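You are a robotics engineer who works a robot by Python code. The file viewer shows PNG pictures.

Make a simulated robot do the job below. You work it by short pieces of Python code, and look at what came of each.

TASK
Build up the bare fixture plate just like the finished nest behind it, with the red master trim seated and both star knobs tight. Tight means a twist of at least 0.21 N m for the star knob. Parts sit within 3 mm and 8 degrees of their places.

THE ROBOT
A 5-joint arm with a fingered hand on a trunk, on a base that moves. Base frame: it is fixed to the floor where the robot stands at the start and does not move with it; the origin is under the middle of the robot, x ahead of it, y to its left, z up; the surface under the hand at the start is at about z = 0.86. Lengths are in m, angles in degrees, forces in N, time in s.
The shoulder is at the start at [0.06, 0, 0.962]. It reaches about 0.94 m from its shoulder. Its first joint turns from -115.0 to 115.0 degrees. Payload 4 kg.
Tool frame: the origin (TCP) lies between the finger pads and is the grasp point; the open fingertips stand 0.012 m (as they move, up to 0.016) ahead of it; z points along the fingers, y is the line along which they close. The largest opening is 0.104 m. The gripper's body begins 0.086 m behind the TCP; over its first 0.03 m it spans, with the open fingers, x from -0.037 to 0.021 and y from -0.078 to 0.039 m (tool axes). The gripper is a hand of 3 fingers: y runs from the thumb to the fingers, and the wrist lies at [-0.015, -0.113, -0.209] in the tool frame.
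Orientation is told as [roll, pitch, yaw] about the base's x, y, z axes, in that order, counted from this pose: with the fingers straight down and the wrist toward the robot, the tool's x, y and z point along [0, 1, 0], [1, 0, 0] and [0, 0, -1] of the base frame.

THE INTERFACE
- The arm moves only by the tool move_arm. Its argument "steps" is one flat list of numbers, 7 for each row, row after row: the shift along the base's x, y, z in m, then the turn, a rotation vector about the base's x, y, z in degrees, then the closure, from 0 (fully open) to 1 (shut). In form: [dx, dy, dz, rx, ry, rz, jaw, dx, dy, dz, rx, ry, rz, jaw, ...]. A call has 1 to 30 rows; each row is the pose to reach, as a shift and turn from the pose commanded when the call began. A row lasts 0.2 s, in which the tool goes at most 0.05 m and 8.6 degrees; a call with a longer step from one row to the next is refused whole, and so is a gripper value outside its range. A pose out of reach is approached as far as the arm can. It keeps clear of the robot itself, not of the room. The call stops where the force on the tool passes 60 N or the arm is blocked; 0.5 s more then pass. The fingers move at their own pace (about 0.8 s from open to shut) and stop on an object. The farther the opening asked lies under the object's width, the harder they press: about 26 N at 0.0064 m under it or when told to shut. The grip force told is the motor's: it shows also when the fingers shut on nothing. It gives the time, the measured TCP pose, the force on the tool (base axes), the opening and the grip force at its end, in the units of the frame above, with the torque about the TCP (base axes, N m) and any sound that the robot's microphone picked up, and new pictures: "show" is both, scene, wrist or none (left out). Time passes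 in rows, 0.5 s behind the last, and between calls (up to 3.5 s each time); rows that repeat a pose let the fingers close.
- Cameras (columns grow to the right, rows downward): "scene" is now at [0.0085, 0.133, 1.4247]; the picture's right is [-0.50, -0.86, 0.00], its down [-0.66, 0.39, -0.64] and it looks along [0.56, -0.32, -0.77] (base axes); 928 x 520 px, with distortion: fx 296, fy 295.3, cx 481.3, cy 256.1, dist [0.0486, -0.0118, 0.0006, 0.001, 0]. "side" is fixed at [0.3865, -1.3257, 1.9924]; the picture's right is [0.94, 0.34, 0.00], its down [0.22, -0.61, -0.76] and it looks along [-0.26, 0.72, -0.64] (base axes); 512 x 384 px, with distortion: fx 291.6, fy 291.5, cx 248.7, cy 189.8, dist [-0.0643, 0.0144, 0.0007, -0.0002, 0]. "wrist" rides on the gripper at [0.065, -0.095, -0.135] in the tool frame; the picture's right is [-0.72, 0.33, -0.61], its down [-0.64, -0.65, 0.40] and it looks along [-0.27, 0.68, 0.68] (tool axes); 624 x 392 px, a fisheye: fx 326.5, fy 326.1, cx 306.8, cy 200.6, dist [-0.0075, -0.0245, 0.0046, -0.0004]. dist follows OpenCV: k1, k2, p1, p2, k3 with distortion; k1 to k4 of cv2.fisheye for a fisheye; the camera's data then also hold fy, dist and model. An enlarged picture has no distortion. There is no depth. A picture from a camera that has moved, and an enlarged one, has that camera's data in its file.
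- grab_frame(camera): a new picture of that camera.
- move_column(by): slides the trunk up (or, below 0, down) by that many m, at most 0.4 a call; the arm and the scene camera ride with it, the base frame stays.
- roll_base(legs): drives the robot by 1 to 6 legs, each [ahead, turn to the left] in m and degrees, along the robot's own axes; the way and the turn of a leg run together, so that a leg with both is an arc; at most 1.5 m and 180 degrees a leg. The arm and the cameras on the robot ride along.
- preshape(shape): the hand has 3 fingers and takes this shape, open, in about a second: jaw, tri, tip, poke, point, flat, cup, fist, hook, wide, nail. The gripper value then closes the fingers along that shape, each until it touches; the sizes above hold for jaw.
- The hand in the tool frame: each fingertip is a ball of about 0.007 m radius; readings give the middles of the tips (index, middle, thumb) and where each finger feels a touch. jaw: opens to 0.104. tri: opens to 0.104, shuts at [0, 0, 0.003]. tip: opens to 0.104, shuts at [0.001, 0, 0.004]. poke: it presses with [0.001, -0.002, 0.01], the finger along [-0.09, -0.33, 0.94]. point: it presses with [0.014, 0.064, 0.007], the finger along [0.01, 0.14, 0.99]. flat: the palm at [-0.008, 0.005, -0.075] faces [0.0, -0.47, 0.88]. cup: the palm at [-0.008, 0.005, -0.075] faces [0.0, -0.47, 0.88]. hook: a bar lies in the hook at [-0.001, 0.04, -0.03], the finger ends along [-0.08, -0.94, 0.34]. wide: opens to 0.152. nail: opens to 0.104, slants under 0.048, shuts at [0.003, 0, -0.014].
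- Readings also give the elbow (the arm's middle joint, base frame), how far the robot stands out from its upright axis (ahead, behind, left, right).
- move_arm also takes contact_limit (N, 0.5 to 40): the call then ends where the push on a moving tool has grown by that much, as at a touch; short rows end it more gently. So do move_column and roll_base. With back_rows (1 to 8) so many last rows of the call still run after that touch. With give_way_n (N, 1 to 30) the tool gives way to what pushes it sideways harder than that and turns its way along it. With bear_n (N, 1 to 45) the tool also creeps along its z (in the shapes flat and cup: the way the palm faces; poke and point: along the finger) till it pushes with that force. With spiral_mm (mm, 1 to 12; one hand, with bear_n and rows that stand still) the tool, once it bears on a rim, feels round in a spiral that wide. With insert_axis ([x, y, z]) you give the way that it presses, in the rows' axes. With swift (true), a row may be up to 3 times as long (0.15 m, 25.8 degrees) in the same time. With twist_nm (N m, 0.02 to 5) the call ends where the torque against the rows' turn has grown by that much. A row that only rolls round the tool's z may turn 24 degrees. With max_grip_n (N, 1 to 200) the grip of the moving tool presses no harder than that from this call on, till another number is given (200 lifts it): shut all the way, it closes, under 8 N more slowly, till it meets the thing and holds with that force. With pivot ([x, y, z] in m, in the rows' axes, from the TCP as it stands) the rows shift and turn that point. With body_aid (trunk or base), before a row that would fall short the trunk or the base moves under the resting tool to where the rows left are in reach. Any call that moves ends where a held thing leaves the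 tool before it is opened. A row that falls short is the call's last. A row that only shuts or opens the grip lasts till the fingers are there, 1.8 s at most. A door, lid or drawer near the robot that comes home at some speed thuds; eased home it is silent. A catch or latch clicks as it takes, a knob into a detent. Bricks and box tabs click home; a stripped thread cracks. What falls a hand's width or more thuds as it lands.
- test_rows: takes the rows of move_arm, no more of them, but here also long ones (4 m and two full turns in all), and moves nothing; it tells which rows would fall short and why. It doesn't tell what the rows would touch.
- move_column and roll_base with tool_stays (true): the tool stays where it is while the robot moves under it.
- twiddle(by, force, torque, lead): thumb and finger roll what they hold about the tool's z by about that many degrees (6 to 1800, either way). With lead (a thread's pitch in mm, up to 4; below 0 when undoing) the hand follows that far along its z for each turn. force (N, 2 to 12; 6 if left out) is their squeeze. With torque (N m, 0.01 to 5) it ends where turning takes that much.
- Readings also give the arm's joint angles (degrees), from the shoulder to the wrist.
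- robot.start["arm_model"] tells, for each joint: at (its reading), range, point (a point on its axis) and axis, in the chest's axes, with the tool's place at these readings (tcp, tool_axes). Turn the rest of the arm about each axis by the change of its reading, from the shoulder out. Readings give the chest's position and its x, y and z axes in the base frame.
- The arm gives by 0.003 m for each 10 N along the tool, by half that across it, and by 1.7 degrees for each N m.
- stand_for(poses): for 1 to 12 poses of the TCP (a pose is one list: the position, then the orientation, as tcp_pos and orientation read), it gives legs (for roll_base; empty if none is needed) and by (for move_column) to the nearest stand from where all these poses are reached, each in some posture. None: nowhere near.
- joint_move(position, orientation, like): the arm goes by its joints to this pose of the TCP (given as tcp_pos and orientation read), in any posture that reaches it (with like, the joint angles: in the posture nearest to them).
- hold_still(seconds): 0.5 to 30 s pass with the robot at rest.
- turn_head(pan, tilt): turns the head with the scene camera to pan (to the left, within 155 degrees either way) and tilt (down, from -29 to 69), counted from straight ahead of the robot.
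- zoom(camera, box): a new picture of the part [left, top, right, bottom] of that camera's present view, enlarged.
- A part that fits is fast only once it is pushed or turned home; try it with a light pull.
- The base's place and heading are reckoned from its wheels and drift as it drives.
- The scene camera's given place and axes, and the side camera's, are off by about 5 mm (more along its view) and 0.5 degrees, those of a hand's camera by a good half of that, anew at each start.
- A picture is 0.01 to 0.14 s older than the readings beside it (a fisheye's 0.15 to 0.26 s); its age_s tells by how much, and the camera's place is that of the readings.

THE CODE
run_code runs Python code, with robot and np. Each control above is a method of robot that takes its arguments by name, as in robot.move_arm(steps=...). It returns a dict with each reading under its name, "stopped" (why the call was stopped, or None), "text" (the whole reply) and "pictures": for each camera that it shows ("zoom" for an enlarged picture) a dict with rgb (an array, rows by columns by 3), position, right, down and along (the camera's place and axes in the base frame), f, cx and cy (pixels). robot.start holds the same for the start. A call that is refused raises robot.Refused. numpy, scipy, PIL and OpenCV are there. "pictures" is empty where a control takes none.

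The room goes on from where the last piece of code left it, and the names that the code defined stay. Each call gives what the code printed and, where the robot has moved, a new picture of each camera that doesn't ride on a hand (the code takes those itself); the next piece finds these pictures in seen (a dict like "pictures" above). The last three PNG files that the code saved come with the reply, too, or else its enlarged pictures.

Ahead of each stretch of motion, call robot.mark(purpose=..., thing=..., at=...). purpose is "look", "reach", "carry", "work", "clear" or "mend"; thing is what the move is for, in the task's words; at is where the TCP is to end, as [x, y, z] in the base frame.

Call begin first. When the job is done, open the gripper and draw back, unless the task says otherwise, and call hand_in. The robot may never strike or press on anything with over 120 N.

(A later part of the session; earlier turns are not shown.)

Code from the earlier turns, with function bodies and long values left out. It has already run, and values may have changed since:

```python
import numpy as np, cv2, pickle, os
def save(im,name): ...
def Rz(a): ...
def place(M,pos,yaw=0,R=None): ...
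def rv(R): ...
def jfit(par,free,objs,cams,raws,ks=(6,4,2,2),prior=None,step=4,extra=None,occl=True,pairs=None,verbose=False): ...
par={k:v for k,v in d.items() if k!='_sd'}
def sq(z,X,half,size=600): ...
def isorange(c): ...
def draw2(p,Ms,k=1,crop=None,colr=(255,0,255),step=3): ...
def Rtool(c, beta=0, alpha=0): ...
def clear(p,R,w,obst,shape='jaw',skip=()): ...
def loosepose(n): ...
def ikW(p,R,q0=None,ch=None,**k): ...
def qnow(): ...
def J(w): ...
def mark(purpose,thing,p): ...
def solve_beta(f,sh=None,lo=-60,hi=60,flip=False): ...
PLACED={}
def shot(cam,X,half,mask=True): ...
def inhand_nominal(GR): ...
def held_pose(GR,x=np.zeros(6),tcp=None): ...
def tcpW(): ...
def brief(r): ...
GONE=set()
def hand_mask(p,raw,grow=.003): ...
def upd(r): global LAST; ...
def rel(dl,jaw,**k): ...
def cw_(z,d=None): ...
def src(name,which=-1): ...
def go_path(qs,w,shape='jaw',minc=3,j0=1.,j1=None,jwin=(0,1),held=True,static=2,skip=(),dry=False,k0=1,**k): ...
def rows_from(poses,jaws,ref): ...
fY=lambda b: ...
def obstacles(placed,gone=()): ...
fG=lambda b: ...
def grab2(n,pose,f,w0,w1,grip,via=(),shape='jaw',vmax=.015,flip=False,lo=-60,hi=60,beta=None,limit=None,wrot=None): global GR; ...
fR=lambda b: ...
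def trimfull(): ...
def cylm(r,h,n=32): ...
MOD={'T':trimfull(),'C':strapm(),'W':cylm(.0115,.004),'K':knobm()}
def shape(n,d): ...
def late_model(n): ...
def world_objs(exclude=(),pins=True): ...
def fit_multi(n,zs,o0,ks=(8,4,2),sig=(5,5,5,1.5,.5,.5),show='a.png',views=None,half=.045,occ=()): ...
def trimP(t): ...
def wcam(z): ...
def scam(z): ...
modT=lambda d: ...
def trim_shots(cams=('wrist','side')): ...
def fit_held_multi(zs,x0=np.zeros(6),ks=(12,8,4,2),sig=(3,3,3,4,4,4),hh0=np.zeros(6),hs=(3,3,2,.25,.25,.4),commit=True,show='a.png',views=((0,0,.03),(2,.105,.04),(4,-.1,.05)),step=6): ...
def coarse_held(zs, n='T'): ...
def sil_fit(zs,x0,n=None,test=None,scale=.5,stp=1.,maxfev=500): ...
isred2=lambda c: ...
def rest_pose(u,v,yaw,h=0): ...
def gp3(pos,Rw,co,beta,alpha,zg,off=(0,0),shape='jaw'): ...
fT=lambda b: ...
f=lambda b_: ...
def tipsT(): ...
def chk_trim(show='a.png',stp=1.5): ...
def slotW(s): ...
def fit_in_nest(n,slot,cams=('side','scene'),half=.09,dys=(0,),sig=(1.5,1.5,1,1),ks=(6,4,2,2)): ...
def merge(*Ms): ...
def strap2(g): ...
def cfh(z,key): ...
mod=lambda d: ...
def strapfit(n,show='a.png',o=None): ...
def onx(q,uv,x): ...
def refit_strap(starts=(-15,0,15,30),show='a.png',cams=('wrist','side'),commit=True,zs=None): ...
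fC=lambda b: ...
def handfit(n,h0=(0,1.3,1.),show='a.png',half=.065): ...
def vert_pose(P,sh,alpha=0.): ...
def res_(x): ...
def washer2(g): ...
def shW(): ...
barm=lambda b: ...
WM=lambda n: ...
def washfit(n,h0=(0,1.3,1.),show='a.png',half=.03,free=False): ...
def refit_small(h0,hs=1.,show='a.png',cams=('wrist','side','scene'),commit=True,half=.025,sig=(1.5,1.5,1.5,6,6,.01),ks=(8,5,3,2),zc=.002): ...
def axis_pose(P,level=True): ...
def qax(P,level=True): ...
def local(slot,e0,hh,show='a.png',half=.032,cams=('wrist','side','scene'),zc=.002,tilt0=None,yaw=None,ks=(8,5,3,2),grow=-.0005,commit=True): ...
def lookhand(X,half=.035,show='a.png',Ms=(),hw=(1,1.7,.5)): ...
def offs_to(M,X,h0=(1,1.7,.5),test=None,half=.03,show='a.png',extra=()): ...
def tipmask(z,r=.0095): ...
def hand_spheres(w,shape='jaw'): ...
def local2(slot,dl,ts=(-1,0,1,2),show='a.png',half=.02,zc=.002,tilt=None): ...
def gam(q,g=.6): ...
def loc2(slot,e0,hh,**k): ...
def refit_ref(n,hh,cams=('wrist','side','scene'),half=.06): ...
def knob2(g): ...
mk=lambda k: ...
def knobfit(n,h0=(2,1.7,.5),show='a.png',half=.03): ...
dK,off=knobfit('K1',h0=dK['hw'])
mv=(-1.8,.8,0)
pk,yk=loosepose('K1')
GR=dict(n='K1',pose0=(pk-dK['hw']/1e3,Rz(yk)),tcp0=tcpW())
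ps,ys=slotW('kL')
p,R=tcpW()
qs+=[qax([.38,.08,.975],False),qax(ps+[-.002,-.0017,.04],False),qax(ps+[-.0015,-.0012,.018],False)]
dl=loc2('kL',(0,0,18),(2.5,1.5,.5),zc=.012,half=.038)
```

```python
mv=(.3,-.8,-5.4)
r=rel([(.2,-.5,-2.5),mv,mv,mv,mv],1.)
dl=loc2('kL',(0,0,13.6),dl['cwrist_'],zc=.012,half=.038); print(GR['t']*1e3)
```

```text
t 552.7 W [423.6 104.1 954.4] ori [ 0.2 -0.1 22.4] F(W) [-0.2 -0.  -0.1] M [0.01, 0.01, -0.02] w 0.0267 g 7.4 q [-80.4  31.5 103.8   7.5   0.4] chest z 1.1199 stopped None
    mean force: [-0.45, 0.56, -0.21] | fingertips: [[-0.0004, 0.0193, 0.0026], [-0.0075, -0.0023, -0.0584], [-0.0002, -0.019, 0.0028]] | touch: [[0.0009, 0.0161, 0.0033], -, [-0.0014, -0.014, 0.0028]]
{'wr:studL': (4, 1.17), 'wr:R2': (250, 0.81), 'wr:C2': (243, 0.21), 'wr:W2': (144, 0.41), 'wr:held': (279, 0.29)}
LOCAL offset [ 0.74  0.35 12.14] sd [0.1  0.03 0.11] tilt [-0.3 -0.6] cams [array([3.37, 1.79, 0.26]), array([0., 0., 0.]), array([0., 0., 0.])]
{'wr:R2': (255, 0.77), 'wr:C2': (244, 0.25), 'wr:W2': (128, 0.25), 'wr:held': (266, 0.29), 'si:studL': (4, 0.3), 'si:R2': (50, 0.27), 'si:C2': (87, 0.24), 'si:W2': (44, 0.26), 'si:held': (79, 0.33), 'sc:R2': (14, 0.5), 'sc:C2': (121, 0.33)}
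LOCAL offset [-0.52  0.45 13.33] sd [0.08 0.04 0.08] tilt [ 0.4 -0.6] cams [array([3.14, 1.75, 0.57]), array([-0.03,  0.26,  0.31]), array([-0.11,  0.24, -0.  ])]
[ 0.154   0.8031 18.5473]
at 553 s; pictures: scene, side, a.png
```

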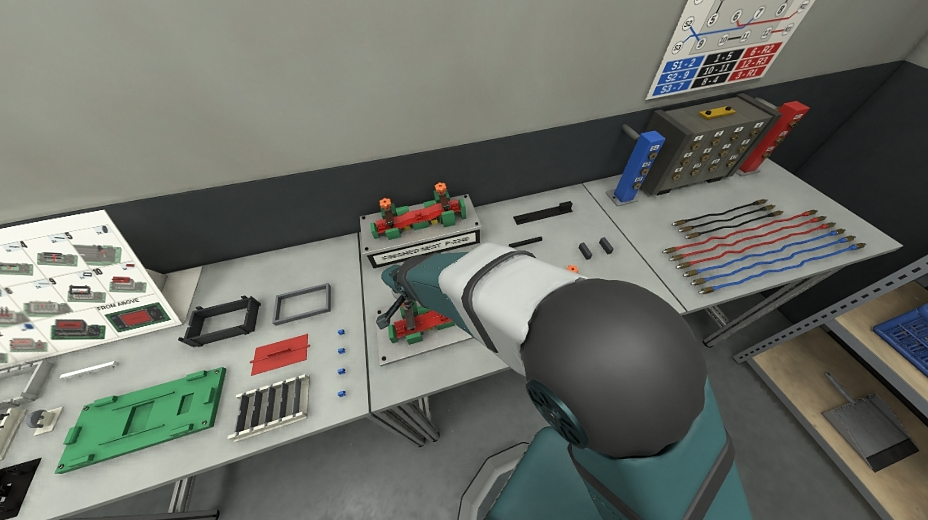

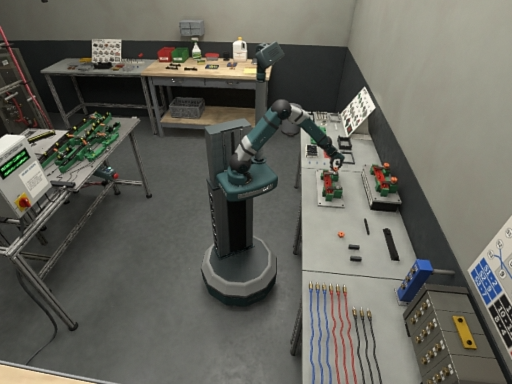

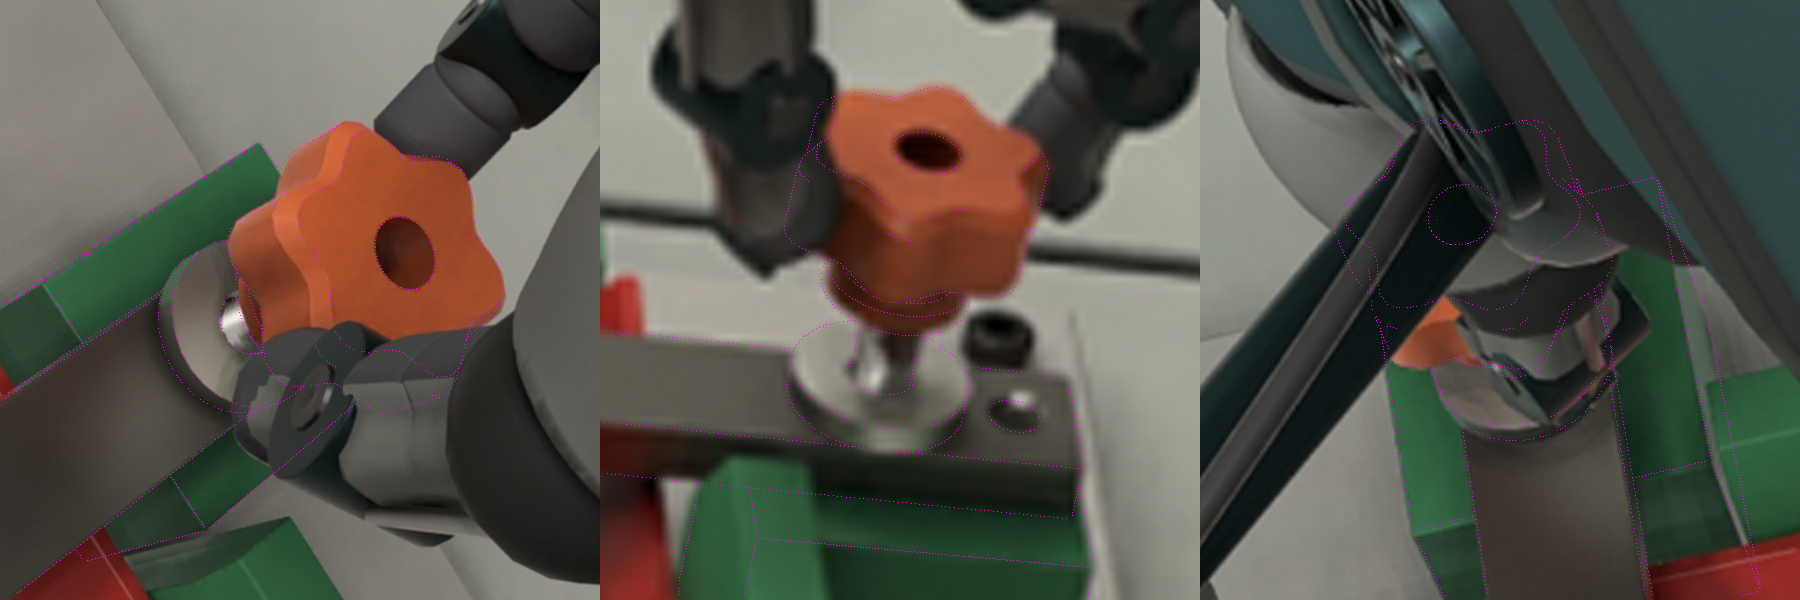

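```python
mv=(.4,-.4,-4.2)
r=rel([(.3,-.3,-.8),(.4,-.4,-1.8),(.4,-.4,-2.6),(.4,-.4,-3.4),mv,mv,mv],1.,contact_limit=2.5)
print(r['text'])
dl=loc2('kL',(0,0,10),dl['cwrist_'],zc=.012,half=.038); print(GR['t']*1e3)
```

```text
t 554.3 W [426.2 102.5 950.4] ori [ 0.2 -0.1 22.3] F(W) [-0.3  0.   0.9] M [0.03, -0.01, -0.01] w 0.0267 g 8.0 q [-80.3  32.1 103.7   7.    0.3] chest z 1.1199 stopped None
    mean force: [-0.19, -0.23, -0.39] | fingertips: [[-0.0004, 0.0193, 0.0026], [-0.0075, -0.0023, -0.0584], [-0.0002, -0.019, 0.0028]] | touch: [[0.0012, 0.0157, 0.0035], -, [-0.0012, -0.0144, 0.0035]]
time_s: 554.3
tcp_pos: [0.3034, 0.2821, 0.9507]
orientation: [0.3, -0.2, 47.9]
wrist_force: [-0.3, -0.1, 0.9]
mean force: [-0.19, -0.23, -0.39]
ft_torque: [0.03, -0.01, -0.01]
gripper_width: 0.0267
grasp_force: 8.0
shape: tip
fingertips: [[-0.0004, 0.0193, 0.0026], [-0.0075, -0.0023, -0.0584], [-0.0002, -0.019, 0.0028]]
touch: [[0.0012, 0.0157, 0.0035], -, [-0.0012, -0.0144, 0.0035]]
joint angles: [-80.3, 32.1, 0.0, 103.7, 0.0, 7.0, 0.3]
elbow: [0.0545, -0.0174, 1.3877]
joints allow a turn about the tool's z of: [0.0, 0.0]
trunk travel left (down, up): [-0.633, 0.357]
robot x, y, heading: [-0.138, -0.1424, -32.3]
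stands out: [0.286, 0.286, 0.642, 0.326]
chest position: [-0.138, -0.1424, 1.1199]
chest axes: [[0.8459, -0.5334, 0.0], [0.5334, 0.8459, -0.0003], [0.0001, 0.0002, 1.0]]
head pan, tilt: [40.1, 52.1]
{'wr:R2': (253, 0.47), 'wr:C2': (265, 0.24), 'wr:W2': (129, 0.43), 'wr:held': (283, 0.28)}
LOCAL offset [ 1.88 -0.58  7.06] sd [0.09 0.03 0.11] tilt [-0.1 -0.8] cams [array([ 1.92,  2.33, -0.69]), array([0., 0., 0.]), array([0., 0., 0.])]
{'wr:R2': (255, 0.39), 'wr:C2': (260, 0.19), 'wr:W2': (120, 0.31), 'wr:held': (269, 0.28), 'si:R2': (50, 0.3), 'si:C2': (86, 0.27), 'si:W2': (41, 0.28), 'si:held': (77, 0.33), 'sc:R2': (12, 0.56), 'sc:C2': (120, 0.26)}
LOCAL offset [ 0.69 -0.48  8.17] sd [0.08 0.04 0.08] tilt [ 0.5 -0.8] cams [array([ 1.8,  2.4, -0.6]), array([-0.01,  0.25,  0.3 ]), array([0.09, 0.02, 0.12])]
[ 0.1956  0.7937 18.5426]
at 554 s; pictures: scene, side, a.png
```

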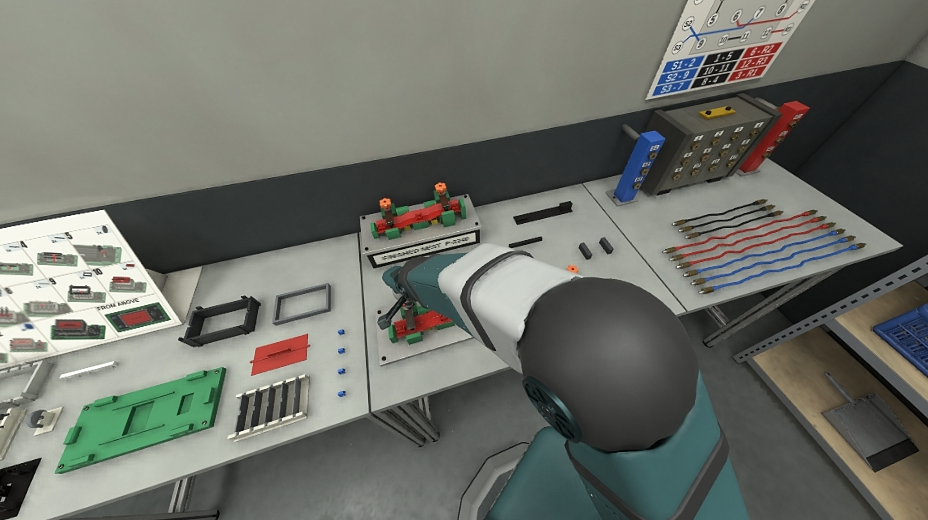

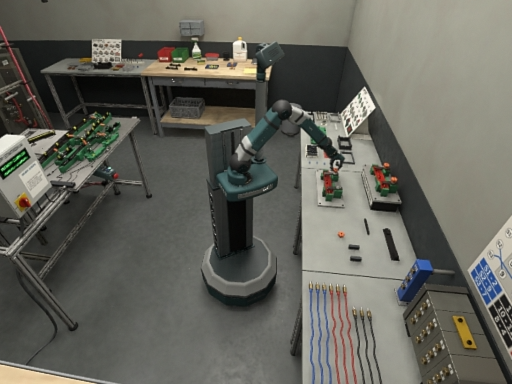

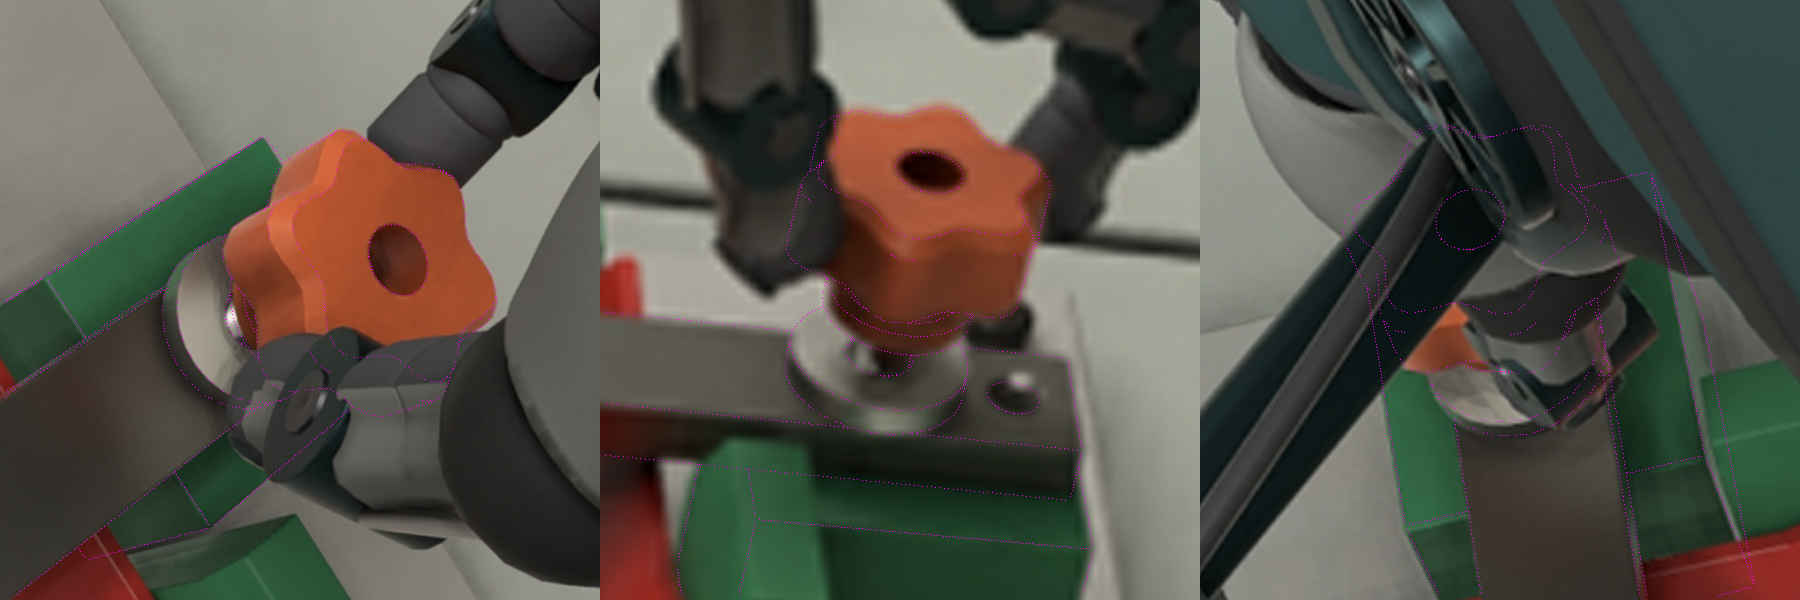

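```python
r=rel([(-.3,.2,-z) for z in (1,2,3,4,5,6,7,8)],1.,contact_limit=3)
r=upd(robot.hold_still(seconds=.5)); brief(r)
dl=loc2('kL',(0,0,8.2+(tcpW()[0][2]*1e3-950.4)),dl['cwrist_'],zc=.012,half=.038); print(GR['t']*1e3)
```

```text
t 556.5 W [425.1 103.1 945.9] ori [ 0.2 -0.2 22.3] F(W) [0.1 0.3 0.9] M [-0.04, -0.06, -0.01] w 0.0261 g 7.9 q [-80.4  32.4 103.9   6.5   0.3] chest z 1.1198 stopped stopped in row 8: the force on the tool changed by as much as was asked; the commanded pose now lies on the row's line, as far along as the tool got
    fingertips: [[-0.0004, 0.0206, 0.0038], [-0.0075, -0.0023, -0.0584], [-0.0002, -0.019, 0.0028]] | touch: [[0.001, 0.0162, 0.0035], -, [-0.0013, -0.0143, 0.0027]] | stopped in row 8: the force on the tool changed by as much as was asked; the commanded pose now lies on the row's line, as far along as the tool got
t 557.0 W [425.1 103.1 945.9] ori [ 0.2 -0.2 22.3] F(W) [-0.1 -1.4 -0.7] M [0.01, 0.05, 0.01] w 0.0261 g 8.0 q [-80.4  32.4 103.9   6.5   0.3] chest z 1.1199 stopped None
    mean force: [-0.63, -0.27, -0.04] | fingertips: [[-0.0004, 0.0206, 0.0038], [-0.0075, -0.0023, -0.0584], [-0.0002, -0.019, 0.0028]] | touch: [[0.001, 0.0154, 0.0044], -, [-0.0009, -0.0139, 0.0028]]
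{'wr:R2': (246, 0.46), 'wr:C2': (266, 0.24), 'wr:W2': (85, 0.22), 'wr:held': (279, 0.28)}
LOCAL offset [ 1.34 -0.19  4.01] sd [0.09 0.03 0.11] tilt [-0.7 -0.3] cams [array([2.22, 2.3 , 0.68]), array([0., 0., 0.]), array([0., 0., 0.])]
{'wr:R2': (247, 0.46), 'wr:C2': (256, 0.18), 'wr:W2': (81, 0.14), 'wr:held': (270, 0.29), 'si:R2': (48, 0.3), 'si:C2': (87, 0.32), 'si:W2': (41, 0.32), 'si:held': (75, 0.35), 'sc:R2': (4, 0.66), 'sc:C2': (111, 0.19)}
LOCAL offset [ 0.19 -0.11  5.02] sd [0.08 0.04 0.08] tilt [-0.  -0.2] cams [array([2.13, 2.27, 0.74]), array([-0.07,  0.26,  0.32]), array([0.02, 0.08, 0.03])]
[-0.0159  0.9505 18.6034]
at 557 s; pictures: scene, side, a.png
```

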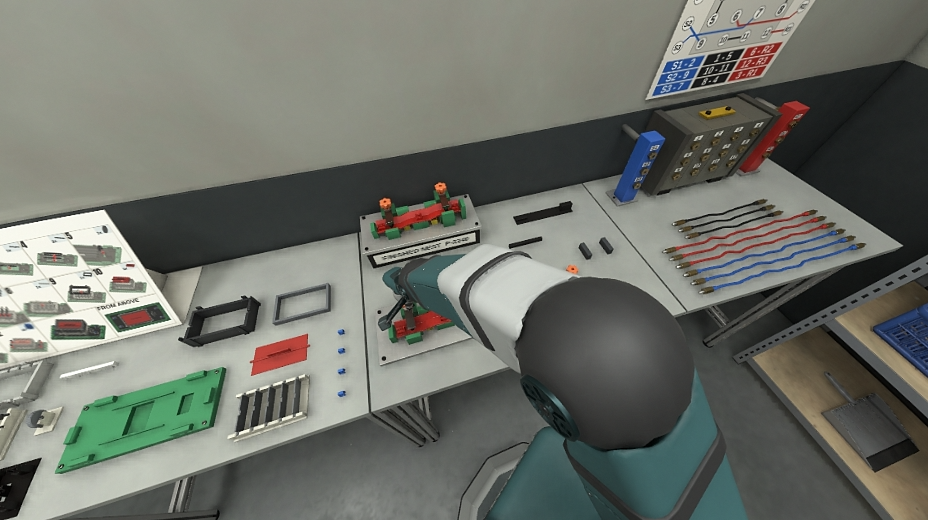

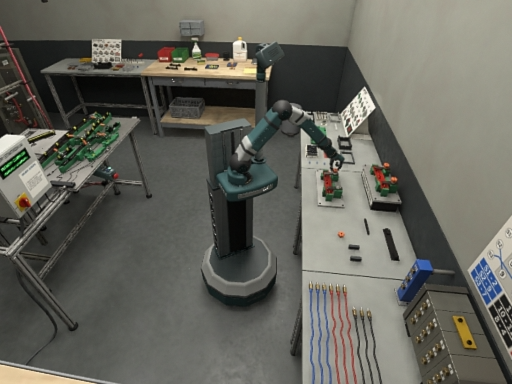

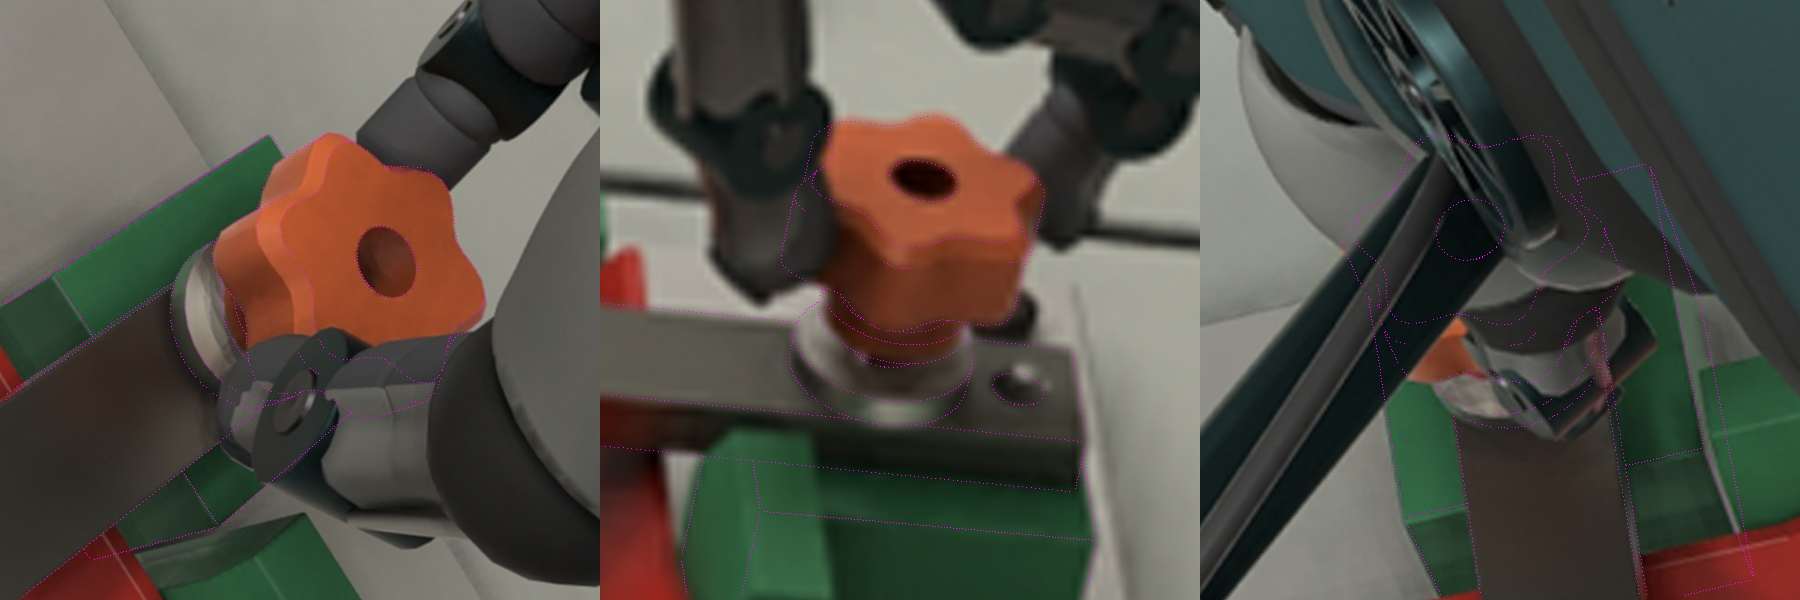

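```python
mark('work','star knob',tcpW()[0]-[0,0,.005])
r=upd(robot.twiddle(by=360,force=7,torque=.27,lead=1.25)); print(r['text'])
PLACED['K1']='kL'
def knob_on(n,z0,show='a.png',hh=(2,2,.5),half=.038):
    slot=PLACED[n]; ps,ys=slotW(slot); sd=slot[1]; X=ps+[0,0,.008+z0/1e3]
    zs=[z for z in (shot(c,X,half*1.15 if c=='wrist' else .055) for c in ('wrist','side','scene')) if z is not None]
    for z in zs: z['mask']=hand_mask(cw_(z),z,grow=0.); z['ks']=1. if z['cam']=='wrist' else .6
    zs=[z for z in zs if z['mask'].mean()>.1]
    WO=world_objs(); keys=[k for k,v in PLACED.items() if v in ('c'+sd,'r'+sd,'w'+sd)]
    ob={k:((lambda m_:lambda d:m_)(WO[k][0](par)),WO[k][1]) for k in keys}
    ob['k']=(lambda d:place(MOD['K'],ps+d['e'][:3]/1e3,d['e'][3]),isorange)
    def cf(z):
        q0=cw_(z); return lambda d:{**q0,'position':q0['position']+d['c'+z['cam']+'_']/1e3}
    c0={'cwrist_':np.array(hh,float),'cside_':np.array([0,.25,.3]),'cscene_':np.zeros(3)}; cs=[cf(z) for z in zs]; best=None
    for y0 in (0,15,30,45):
        e0=np.array([0,0,z0,y0])
        d,info=jfit({**par,**c0,'e':e0.astype(float)},['e',*c0],ob,cs,zs,ks=(14,8,4,2),step=4,prior=lambda d:np.r_[(d['e']-e0)/[.5,.5,3,30],np.concatenate([(d[k]-c0[k])/(1.5 if k=='cwrist_' else .4) for k in c0])]*2)
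        sc=sum(v[0]/(v[1]+.15) for k,v in info.items() if k[1]=='k')
        if best is None or sc>best[0]: best=(sc,d,info)
    sc,d,info=best; print(n,'du,dv,dz,yaw',d['e'].round(2),'hw',d['cwrist_'].round(2),{zs[k[0]]['cam'][:2]:v for k,v in info.items() if k[1]=='k'})
    p,R=tcpW(); print('knob base in tool',(R.T@(ps+d['e'][:3]/1e3-d['cwrist_']/1e3-p)*1e3).round(2))
    par['a'+n]=np.r_[d['e'][:2],d['e'][3]-ys,d['e'][2]]
    save(np.hstack([draw2(sq(c(d),X,half,600),[o[0](d) for o in ob.values()]) for c in cs]),show); return d
dk=knob_on('K1',4)
```

```text
time_s: 575.6
tcp_pos: [0.3021, 0.2827, 0.9464]
orientation: [0.3, -0.2, 47.9]
wrist_force: [-0.1, 0.8, 0.1]
ft_torque: [0.05, 0.01, -0.01]
gripper_width: 0.034
grasp_force: 0.0
shape: tip
fingertips: [[0.005, 0.0243, 0.0029], [-0.008, -0.0039, -0.0512], [-0.0048, -0.0231, 0.0029]]
joint angles: [-80.4, 32.5, 0.0, 104.0, 0.0, 6.3, 0.3]
elbow: [0.0577, -0.0181, 1.386]
trunk travel left (down, up): [-0.633, 0.357]
robot x, y, heading: [-0.138, -0.1424, -32.3]
stands out: [0.286, 0.286, 0.645, 0.326]
chest position: [-0.1381, -0.1424, 1.1199]
chest axes: [[0.8459, -0.5333, 0.0], [0.5333, 0.8459, -0.0002], [0.0001, 0.0002, 1.0]]
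head pan, tilt: [40.1, 52.1]
fingers rolled: 358.0
strokes: 9
K1 du,dv,dz,yaw [ 0.05 -0.16  3.54  5.73] hw [2.01 0.59 0.12] {'wr': (204, 0.32), 'si': (77, 0.18)}
knob base in tool [-0.25  1.08 18.96]
at 576 s; pictures: scene, side, a.png
```

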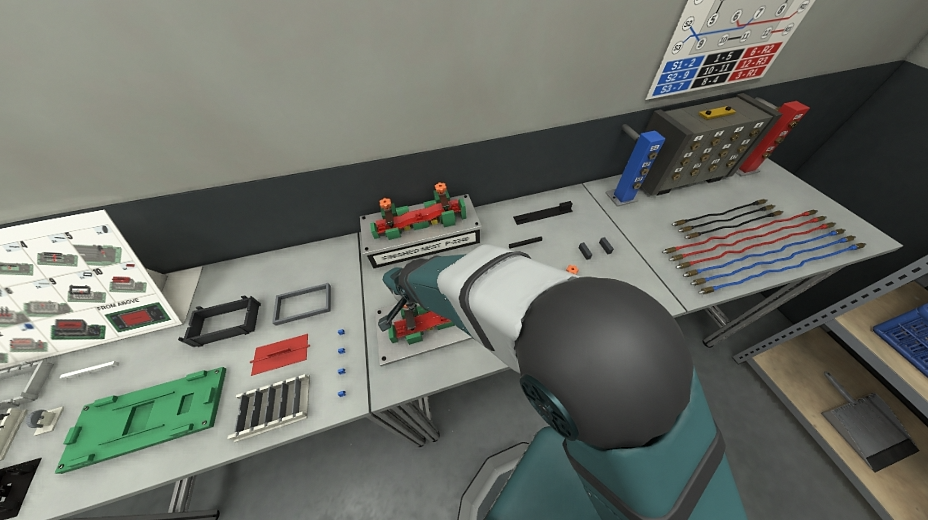

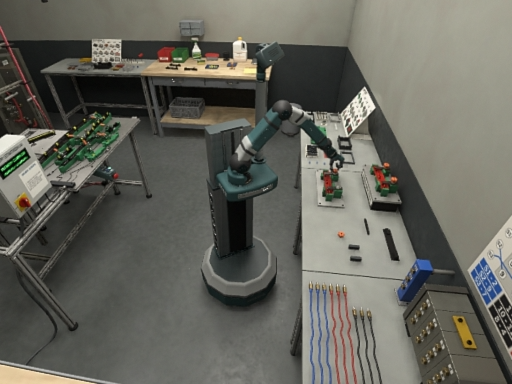

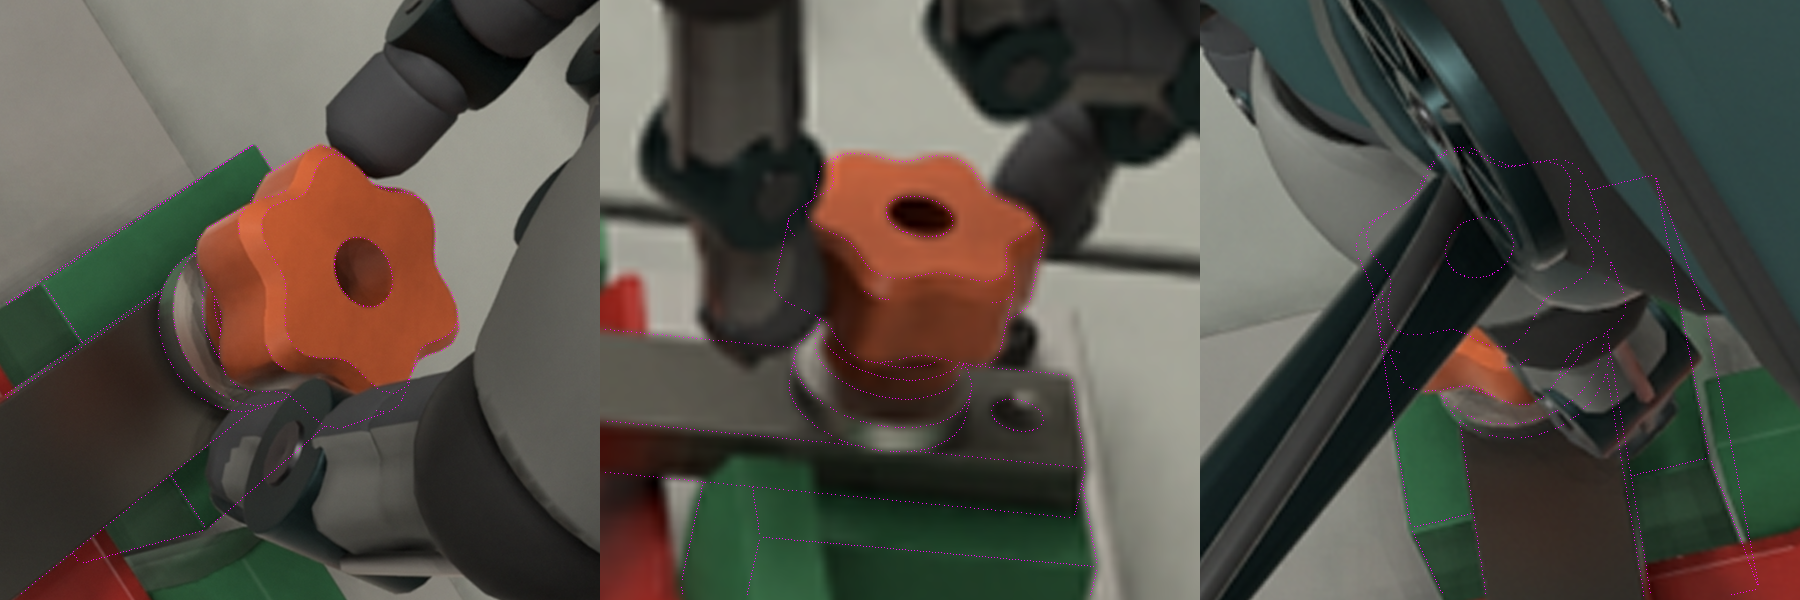

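```python
r=upd(robot.twiddle(by=1200,force=12,torque=.27,lead=1.25)); print(r['text'])
dk=knob_on('K1',.3)
```

```text
time_s: 621.5
tcp_pos: [0.3019, 0.2835, 0.9424]
orientation: [0.3, -0.1, 47.9]
wrist_force: [-1.4, -0.3, 0.3]
mean force: [-1.07, 0.22, -0.03]
ft_torque: [-0.03, 0.07, 0.01]
gripper_width: 0.0293
grasp_force: 5.1
shape: tip
fingertips: [[0.0001, 0.0223, 0.0037], [-0.0094, -0.0018, -0.0575], [0.0001, -0.0209, 0.0026]]
touch: [[-0.0021, 0.0165, 0.0043], -, [-0.0016, -0.0158, 0.0033]]
joint angles: [-80.4, 32.9, 0.0, 103.9, 0.0, 6.0, 0.3]
elbow: [0.0538, -0.0165, 1.3813]
trunk travel left (down, up): [-0.633, 0.357]
robot x, y, heading: [-0.138, -0.1424, -32.3]
stands out: [0.286, 0.286, 0.643, 0.326]
chest position: [-0.1382, -0.1424, 1.1199]
chest axes: [[0.8459, -0.5334, 0.0001], [0.5334, 0.8459, -0.0002], [0.0, 0.0002, 1.0]]
head pan, tilt: [40.1, 52.1]
fingers rolled: 763.0
strokes: 19
stopped: the wrist has no room to roll
K1 du,dv,dz,yaw [-0.03 -0.3   0.24 -6.14] hw [1.84 0.73 1.21] {'wr': (189, 0.36), 'si': (83, 0.22)}
knob base in tool [-0.59  1.19 19.92]
at 622 s; pictures: scene, side, a.png
```

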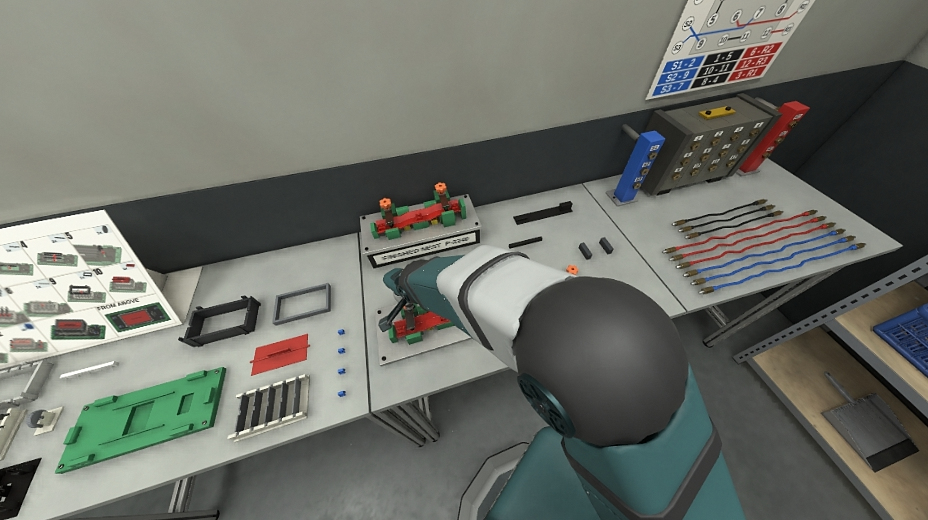

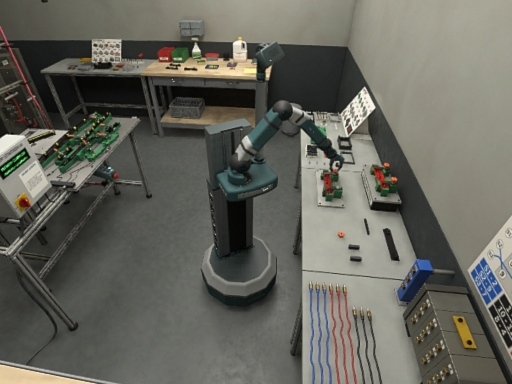

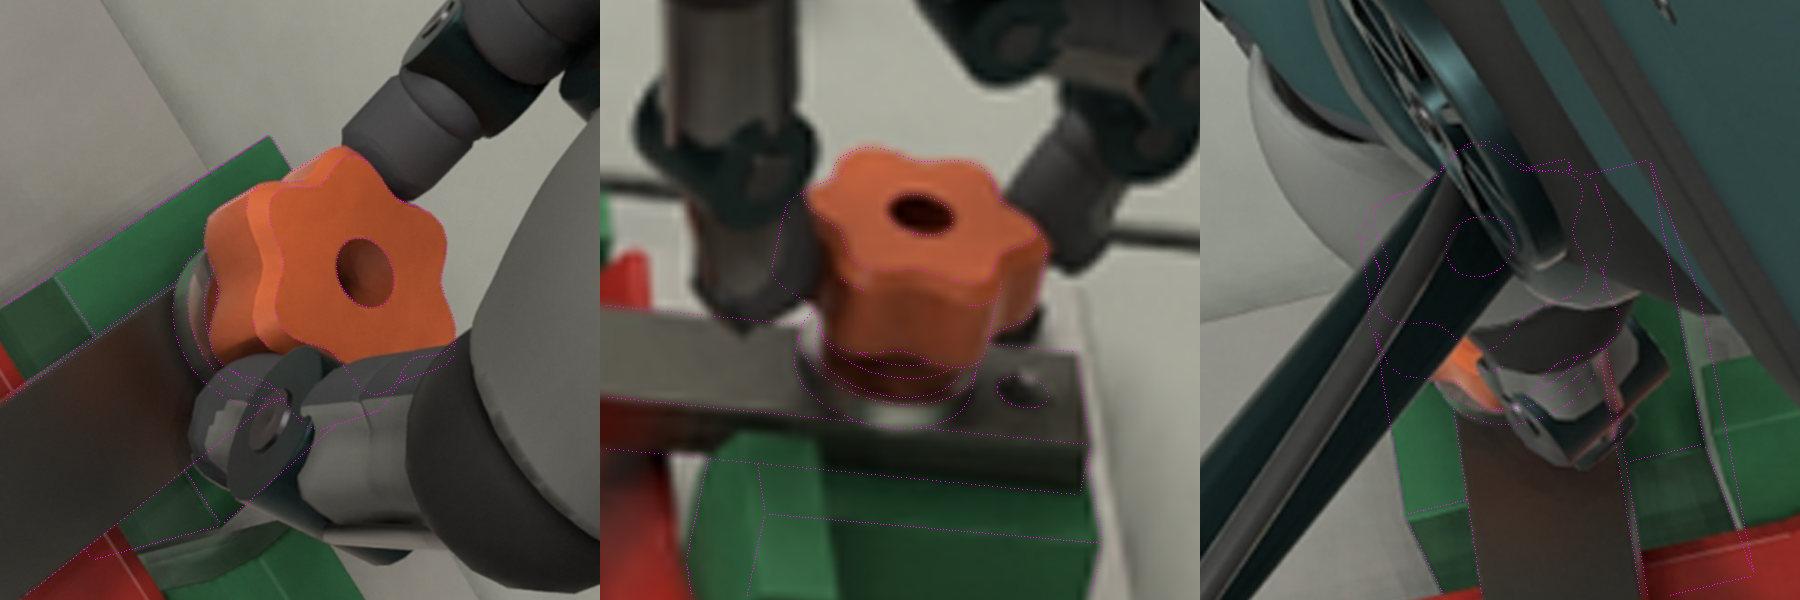

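```python
PV=np.array([0,.0012,.0033])
def twist_pose(C,dyaw):
    """pinch point at C, pinch line level and turned by dyaw from the arm's natural yaw; the hand leans about the pinch line as the arm needs"""
    sh=shW(); y0=vert_pose(C,sh)[2]
    def f(b):
        R=Rz(y0+dyaw)@Rtool(0,b,0); return C-R@PV,R
    b=solve_beta(f); return (*f(b),b)
p,R=tcpW(); Cr=p+R@PV; O=obstacles(PLACED,GONE|{'K1'})
for dy in (30,20,10,0,-10,-20,-30,-40):
    pp,RR,b=twist_pose(Cr,dy); q,e,rr=ikW(pp,RR,q0=qnow()); print(dy,round(b,1),q.round(1),round(e*1e3,2),clear(pp,RR,.03,O,'tip')[:3])
print(src('rows_from')); print(src('brief'))
```

```text
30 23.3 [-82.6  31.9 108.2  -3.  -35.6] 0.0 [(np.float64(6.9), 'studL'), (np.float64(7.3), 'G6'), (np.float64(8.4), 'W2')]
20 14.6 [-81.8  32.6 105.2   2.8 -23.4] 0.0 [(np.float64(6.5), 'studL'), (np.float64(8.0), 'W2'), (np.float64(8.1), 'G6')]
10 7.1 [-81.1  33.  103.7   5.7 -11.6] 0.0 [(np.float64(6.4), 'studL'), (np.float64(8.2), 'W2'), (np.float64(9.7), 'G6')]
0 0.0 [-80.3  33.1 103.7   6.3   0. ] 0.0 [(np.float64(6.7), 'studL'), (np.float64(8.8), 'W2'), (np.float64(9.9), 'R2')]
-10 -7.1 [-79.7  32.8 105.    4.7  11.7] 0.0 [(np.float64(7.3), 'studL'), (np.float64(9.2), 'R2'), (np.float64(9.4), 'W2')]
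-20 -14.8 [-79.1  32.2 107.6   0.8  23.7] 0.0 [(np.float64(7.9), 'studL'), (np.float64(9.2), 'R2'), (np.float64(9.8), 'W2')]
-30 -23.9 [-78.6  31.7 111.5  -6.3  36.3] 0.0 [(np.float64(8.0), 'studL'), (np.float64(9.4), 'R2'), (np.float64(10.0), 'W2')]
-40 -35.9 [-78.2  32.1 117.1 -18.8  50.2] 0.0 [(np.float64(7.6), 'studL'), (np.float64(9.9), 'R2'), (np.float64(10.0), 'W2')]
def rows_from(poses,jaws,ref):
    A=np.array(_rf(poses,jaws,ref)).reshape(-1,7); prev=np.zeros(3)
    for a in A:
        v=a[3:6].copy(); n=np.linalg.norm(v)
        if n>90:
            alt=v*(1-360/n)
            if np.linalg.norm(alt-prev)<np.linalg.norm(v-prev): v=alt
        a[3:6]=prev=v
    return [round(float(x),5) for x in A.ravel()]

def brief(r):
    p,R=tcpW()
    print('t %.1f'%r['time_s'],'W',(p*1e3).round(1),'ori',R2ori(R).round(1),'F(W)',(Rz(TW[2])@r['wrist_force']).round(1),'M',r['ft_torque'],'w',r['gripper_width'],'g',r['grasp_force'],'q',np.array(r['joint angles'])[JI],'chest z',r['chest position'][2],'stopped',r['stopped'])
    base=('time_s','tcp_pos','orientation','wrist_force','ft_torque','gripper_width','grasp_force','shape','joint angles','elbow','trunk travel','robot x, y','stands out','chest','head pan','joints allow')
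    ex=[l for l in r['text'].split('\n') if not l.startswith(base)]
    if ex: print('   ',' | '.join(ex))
at 622 s; pictures: none, as the robot has not moved
```

```python
def twist(d0,d1,step=2.5,pre=2,post=2,jaw=1.,**k):
    n=max(1,int(np.ceil(abs(d1-d0)/step))); ds=np.r_[[d0]*pre,np.linspace(d0,d1,n+1)[1:],[d1]*post]
    ref=twist_pose(Cr,d0)[:2]; st=rows_from([twist_pose(Cr,x)[:2] for x in ds],np.full(len(ds),jaw),ref)
    r=upd(robot.move_arm(steps=st,**k)); brief(r); return r
def dyaw_now():
    p,R=tcpW(); return np.degrees(np.arctan2(R[1,1],R[0,1]))-vert_pose(Cr,shW())[2]
r=twist(0,-15,max_grip_n=24,twist_nm=.33); print('dyaw',dyaw_now())
dk=knob_on('K1',.2)
```

```text
t 624.0 W [426.6 104.4 943.1] ori [10.9  0.2  7.6] F(W) [ 0.  -0.2  0.8] M [0.0, -0.02, 0.08] w 0.0253 g 23.3 q [-79.5  32.5 106.    3.3  17.6] chest z 1.1199 stopped None
    mean force: [-0.75, 0.47, 0.1] | fingertips: [[0.0016, 0.0201, 0.0039], [-0.0085, -0.0026, -0.0585], [-0.0013, -0.0186, 0.0029]] | touch: [[0.0026, 0.0164, 0.0038], -, [-0.0029, -0.0136, 0.0031]]
dyaw -14.975095396420429
K1 du,dv,dz,yaw [-0.06 -0.3   0.41 -6.86] hw [0.05 1.88 0.17] {'wr': (174, 0.31), 'si': (64, 0.27)}
knob base in tool [-4.53  1.22 19.29]
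at 624 s; pictures: scene, side, a.png
```

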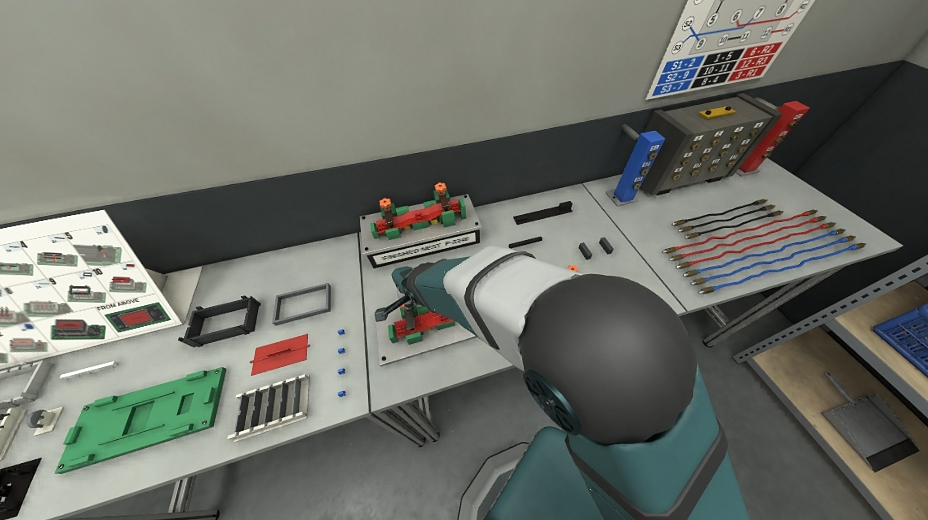

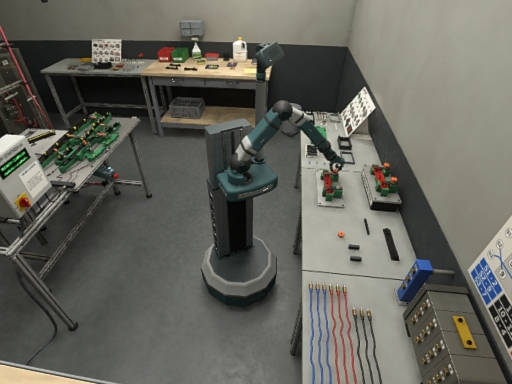

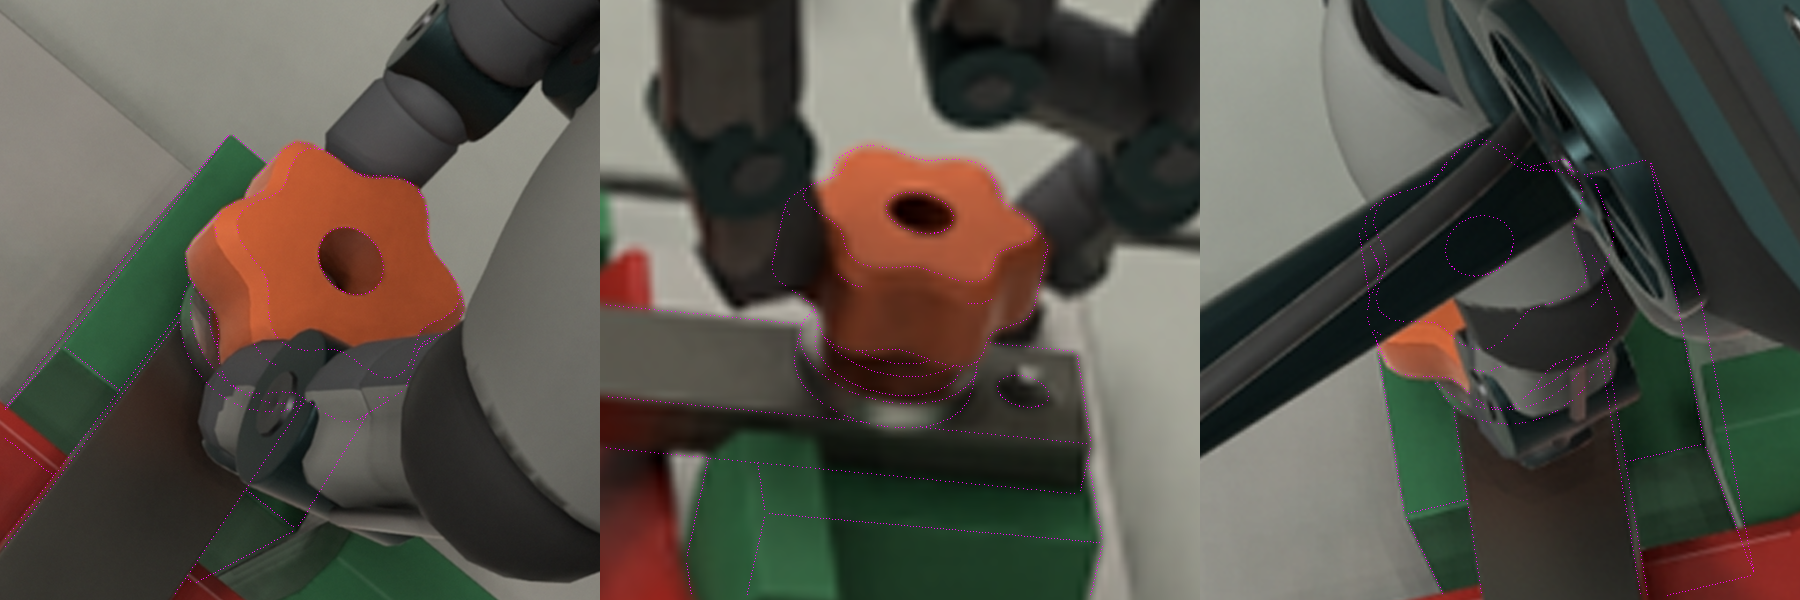

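```python
r=twist(-15,-32,step=2.2,pre=0,twist_nm=.27); print('dyaw',dyaw_now())
dk=knob_on('K1',.2,hh=dk['cwrist_'])
```

```text
t 627.7 W [424.  106.1 940.9] ori [25.9 -0.1 -9. ] F(W) [ 1.9 -1.9 -0.7] M [-0.01, -0.09, 0.3] w 0.0249 g 23.7 q [-78.8  31.5 112.7  -8.5  38.7] chest z 1.1197 stopped None
    mean force: [3.21, -1.61, -0.09] | fingertips: [[0.0016, 0.0201, 0.0039], [-0.0085, -0.0026, -0.0585], [-0.0016, -0.0171, 0.0022]] | touch: [[0.0009, 0.0162, 0.0045], -, [-0.001, -0.0124, 0.0016]]
dyaw -31.537164191977546
K1 du,dv,dz,yaw [ 0.15 -0.24  0.64 51.86] hw [1.91 1.   1.69] {'wr': (146, 0.26), 'si': (30, 0.7)}
knob base in tool [-9.2   2.34 16.52]
at 628 s; pictures: scene, side, a.png
```

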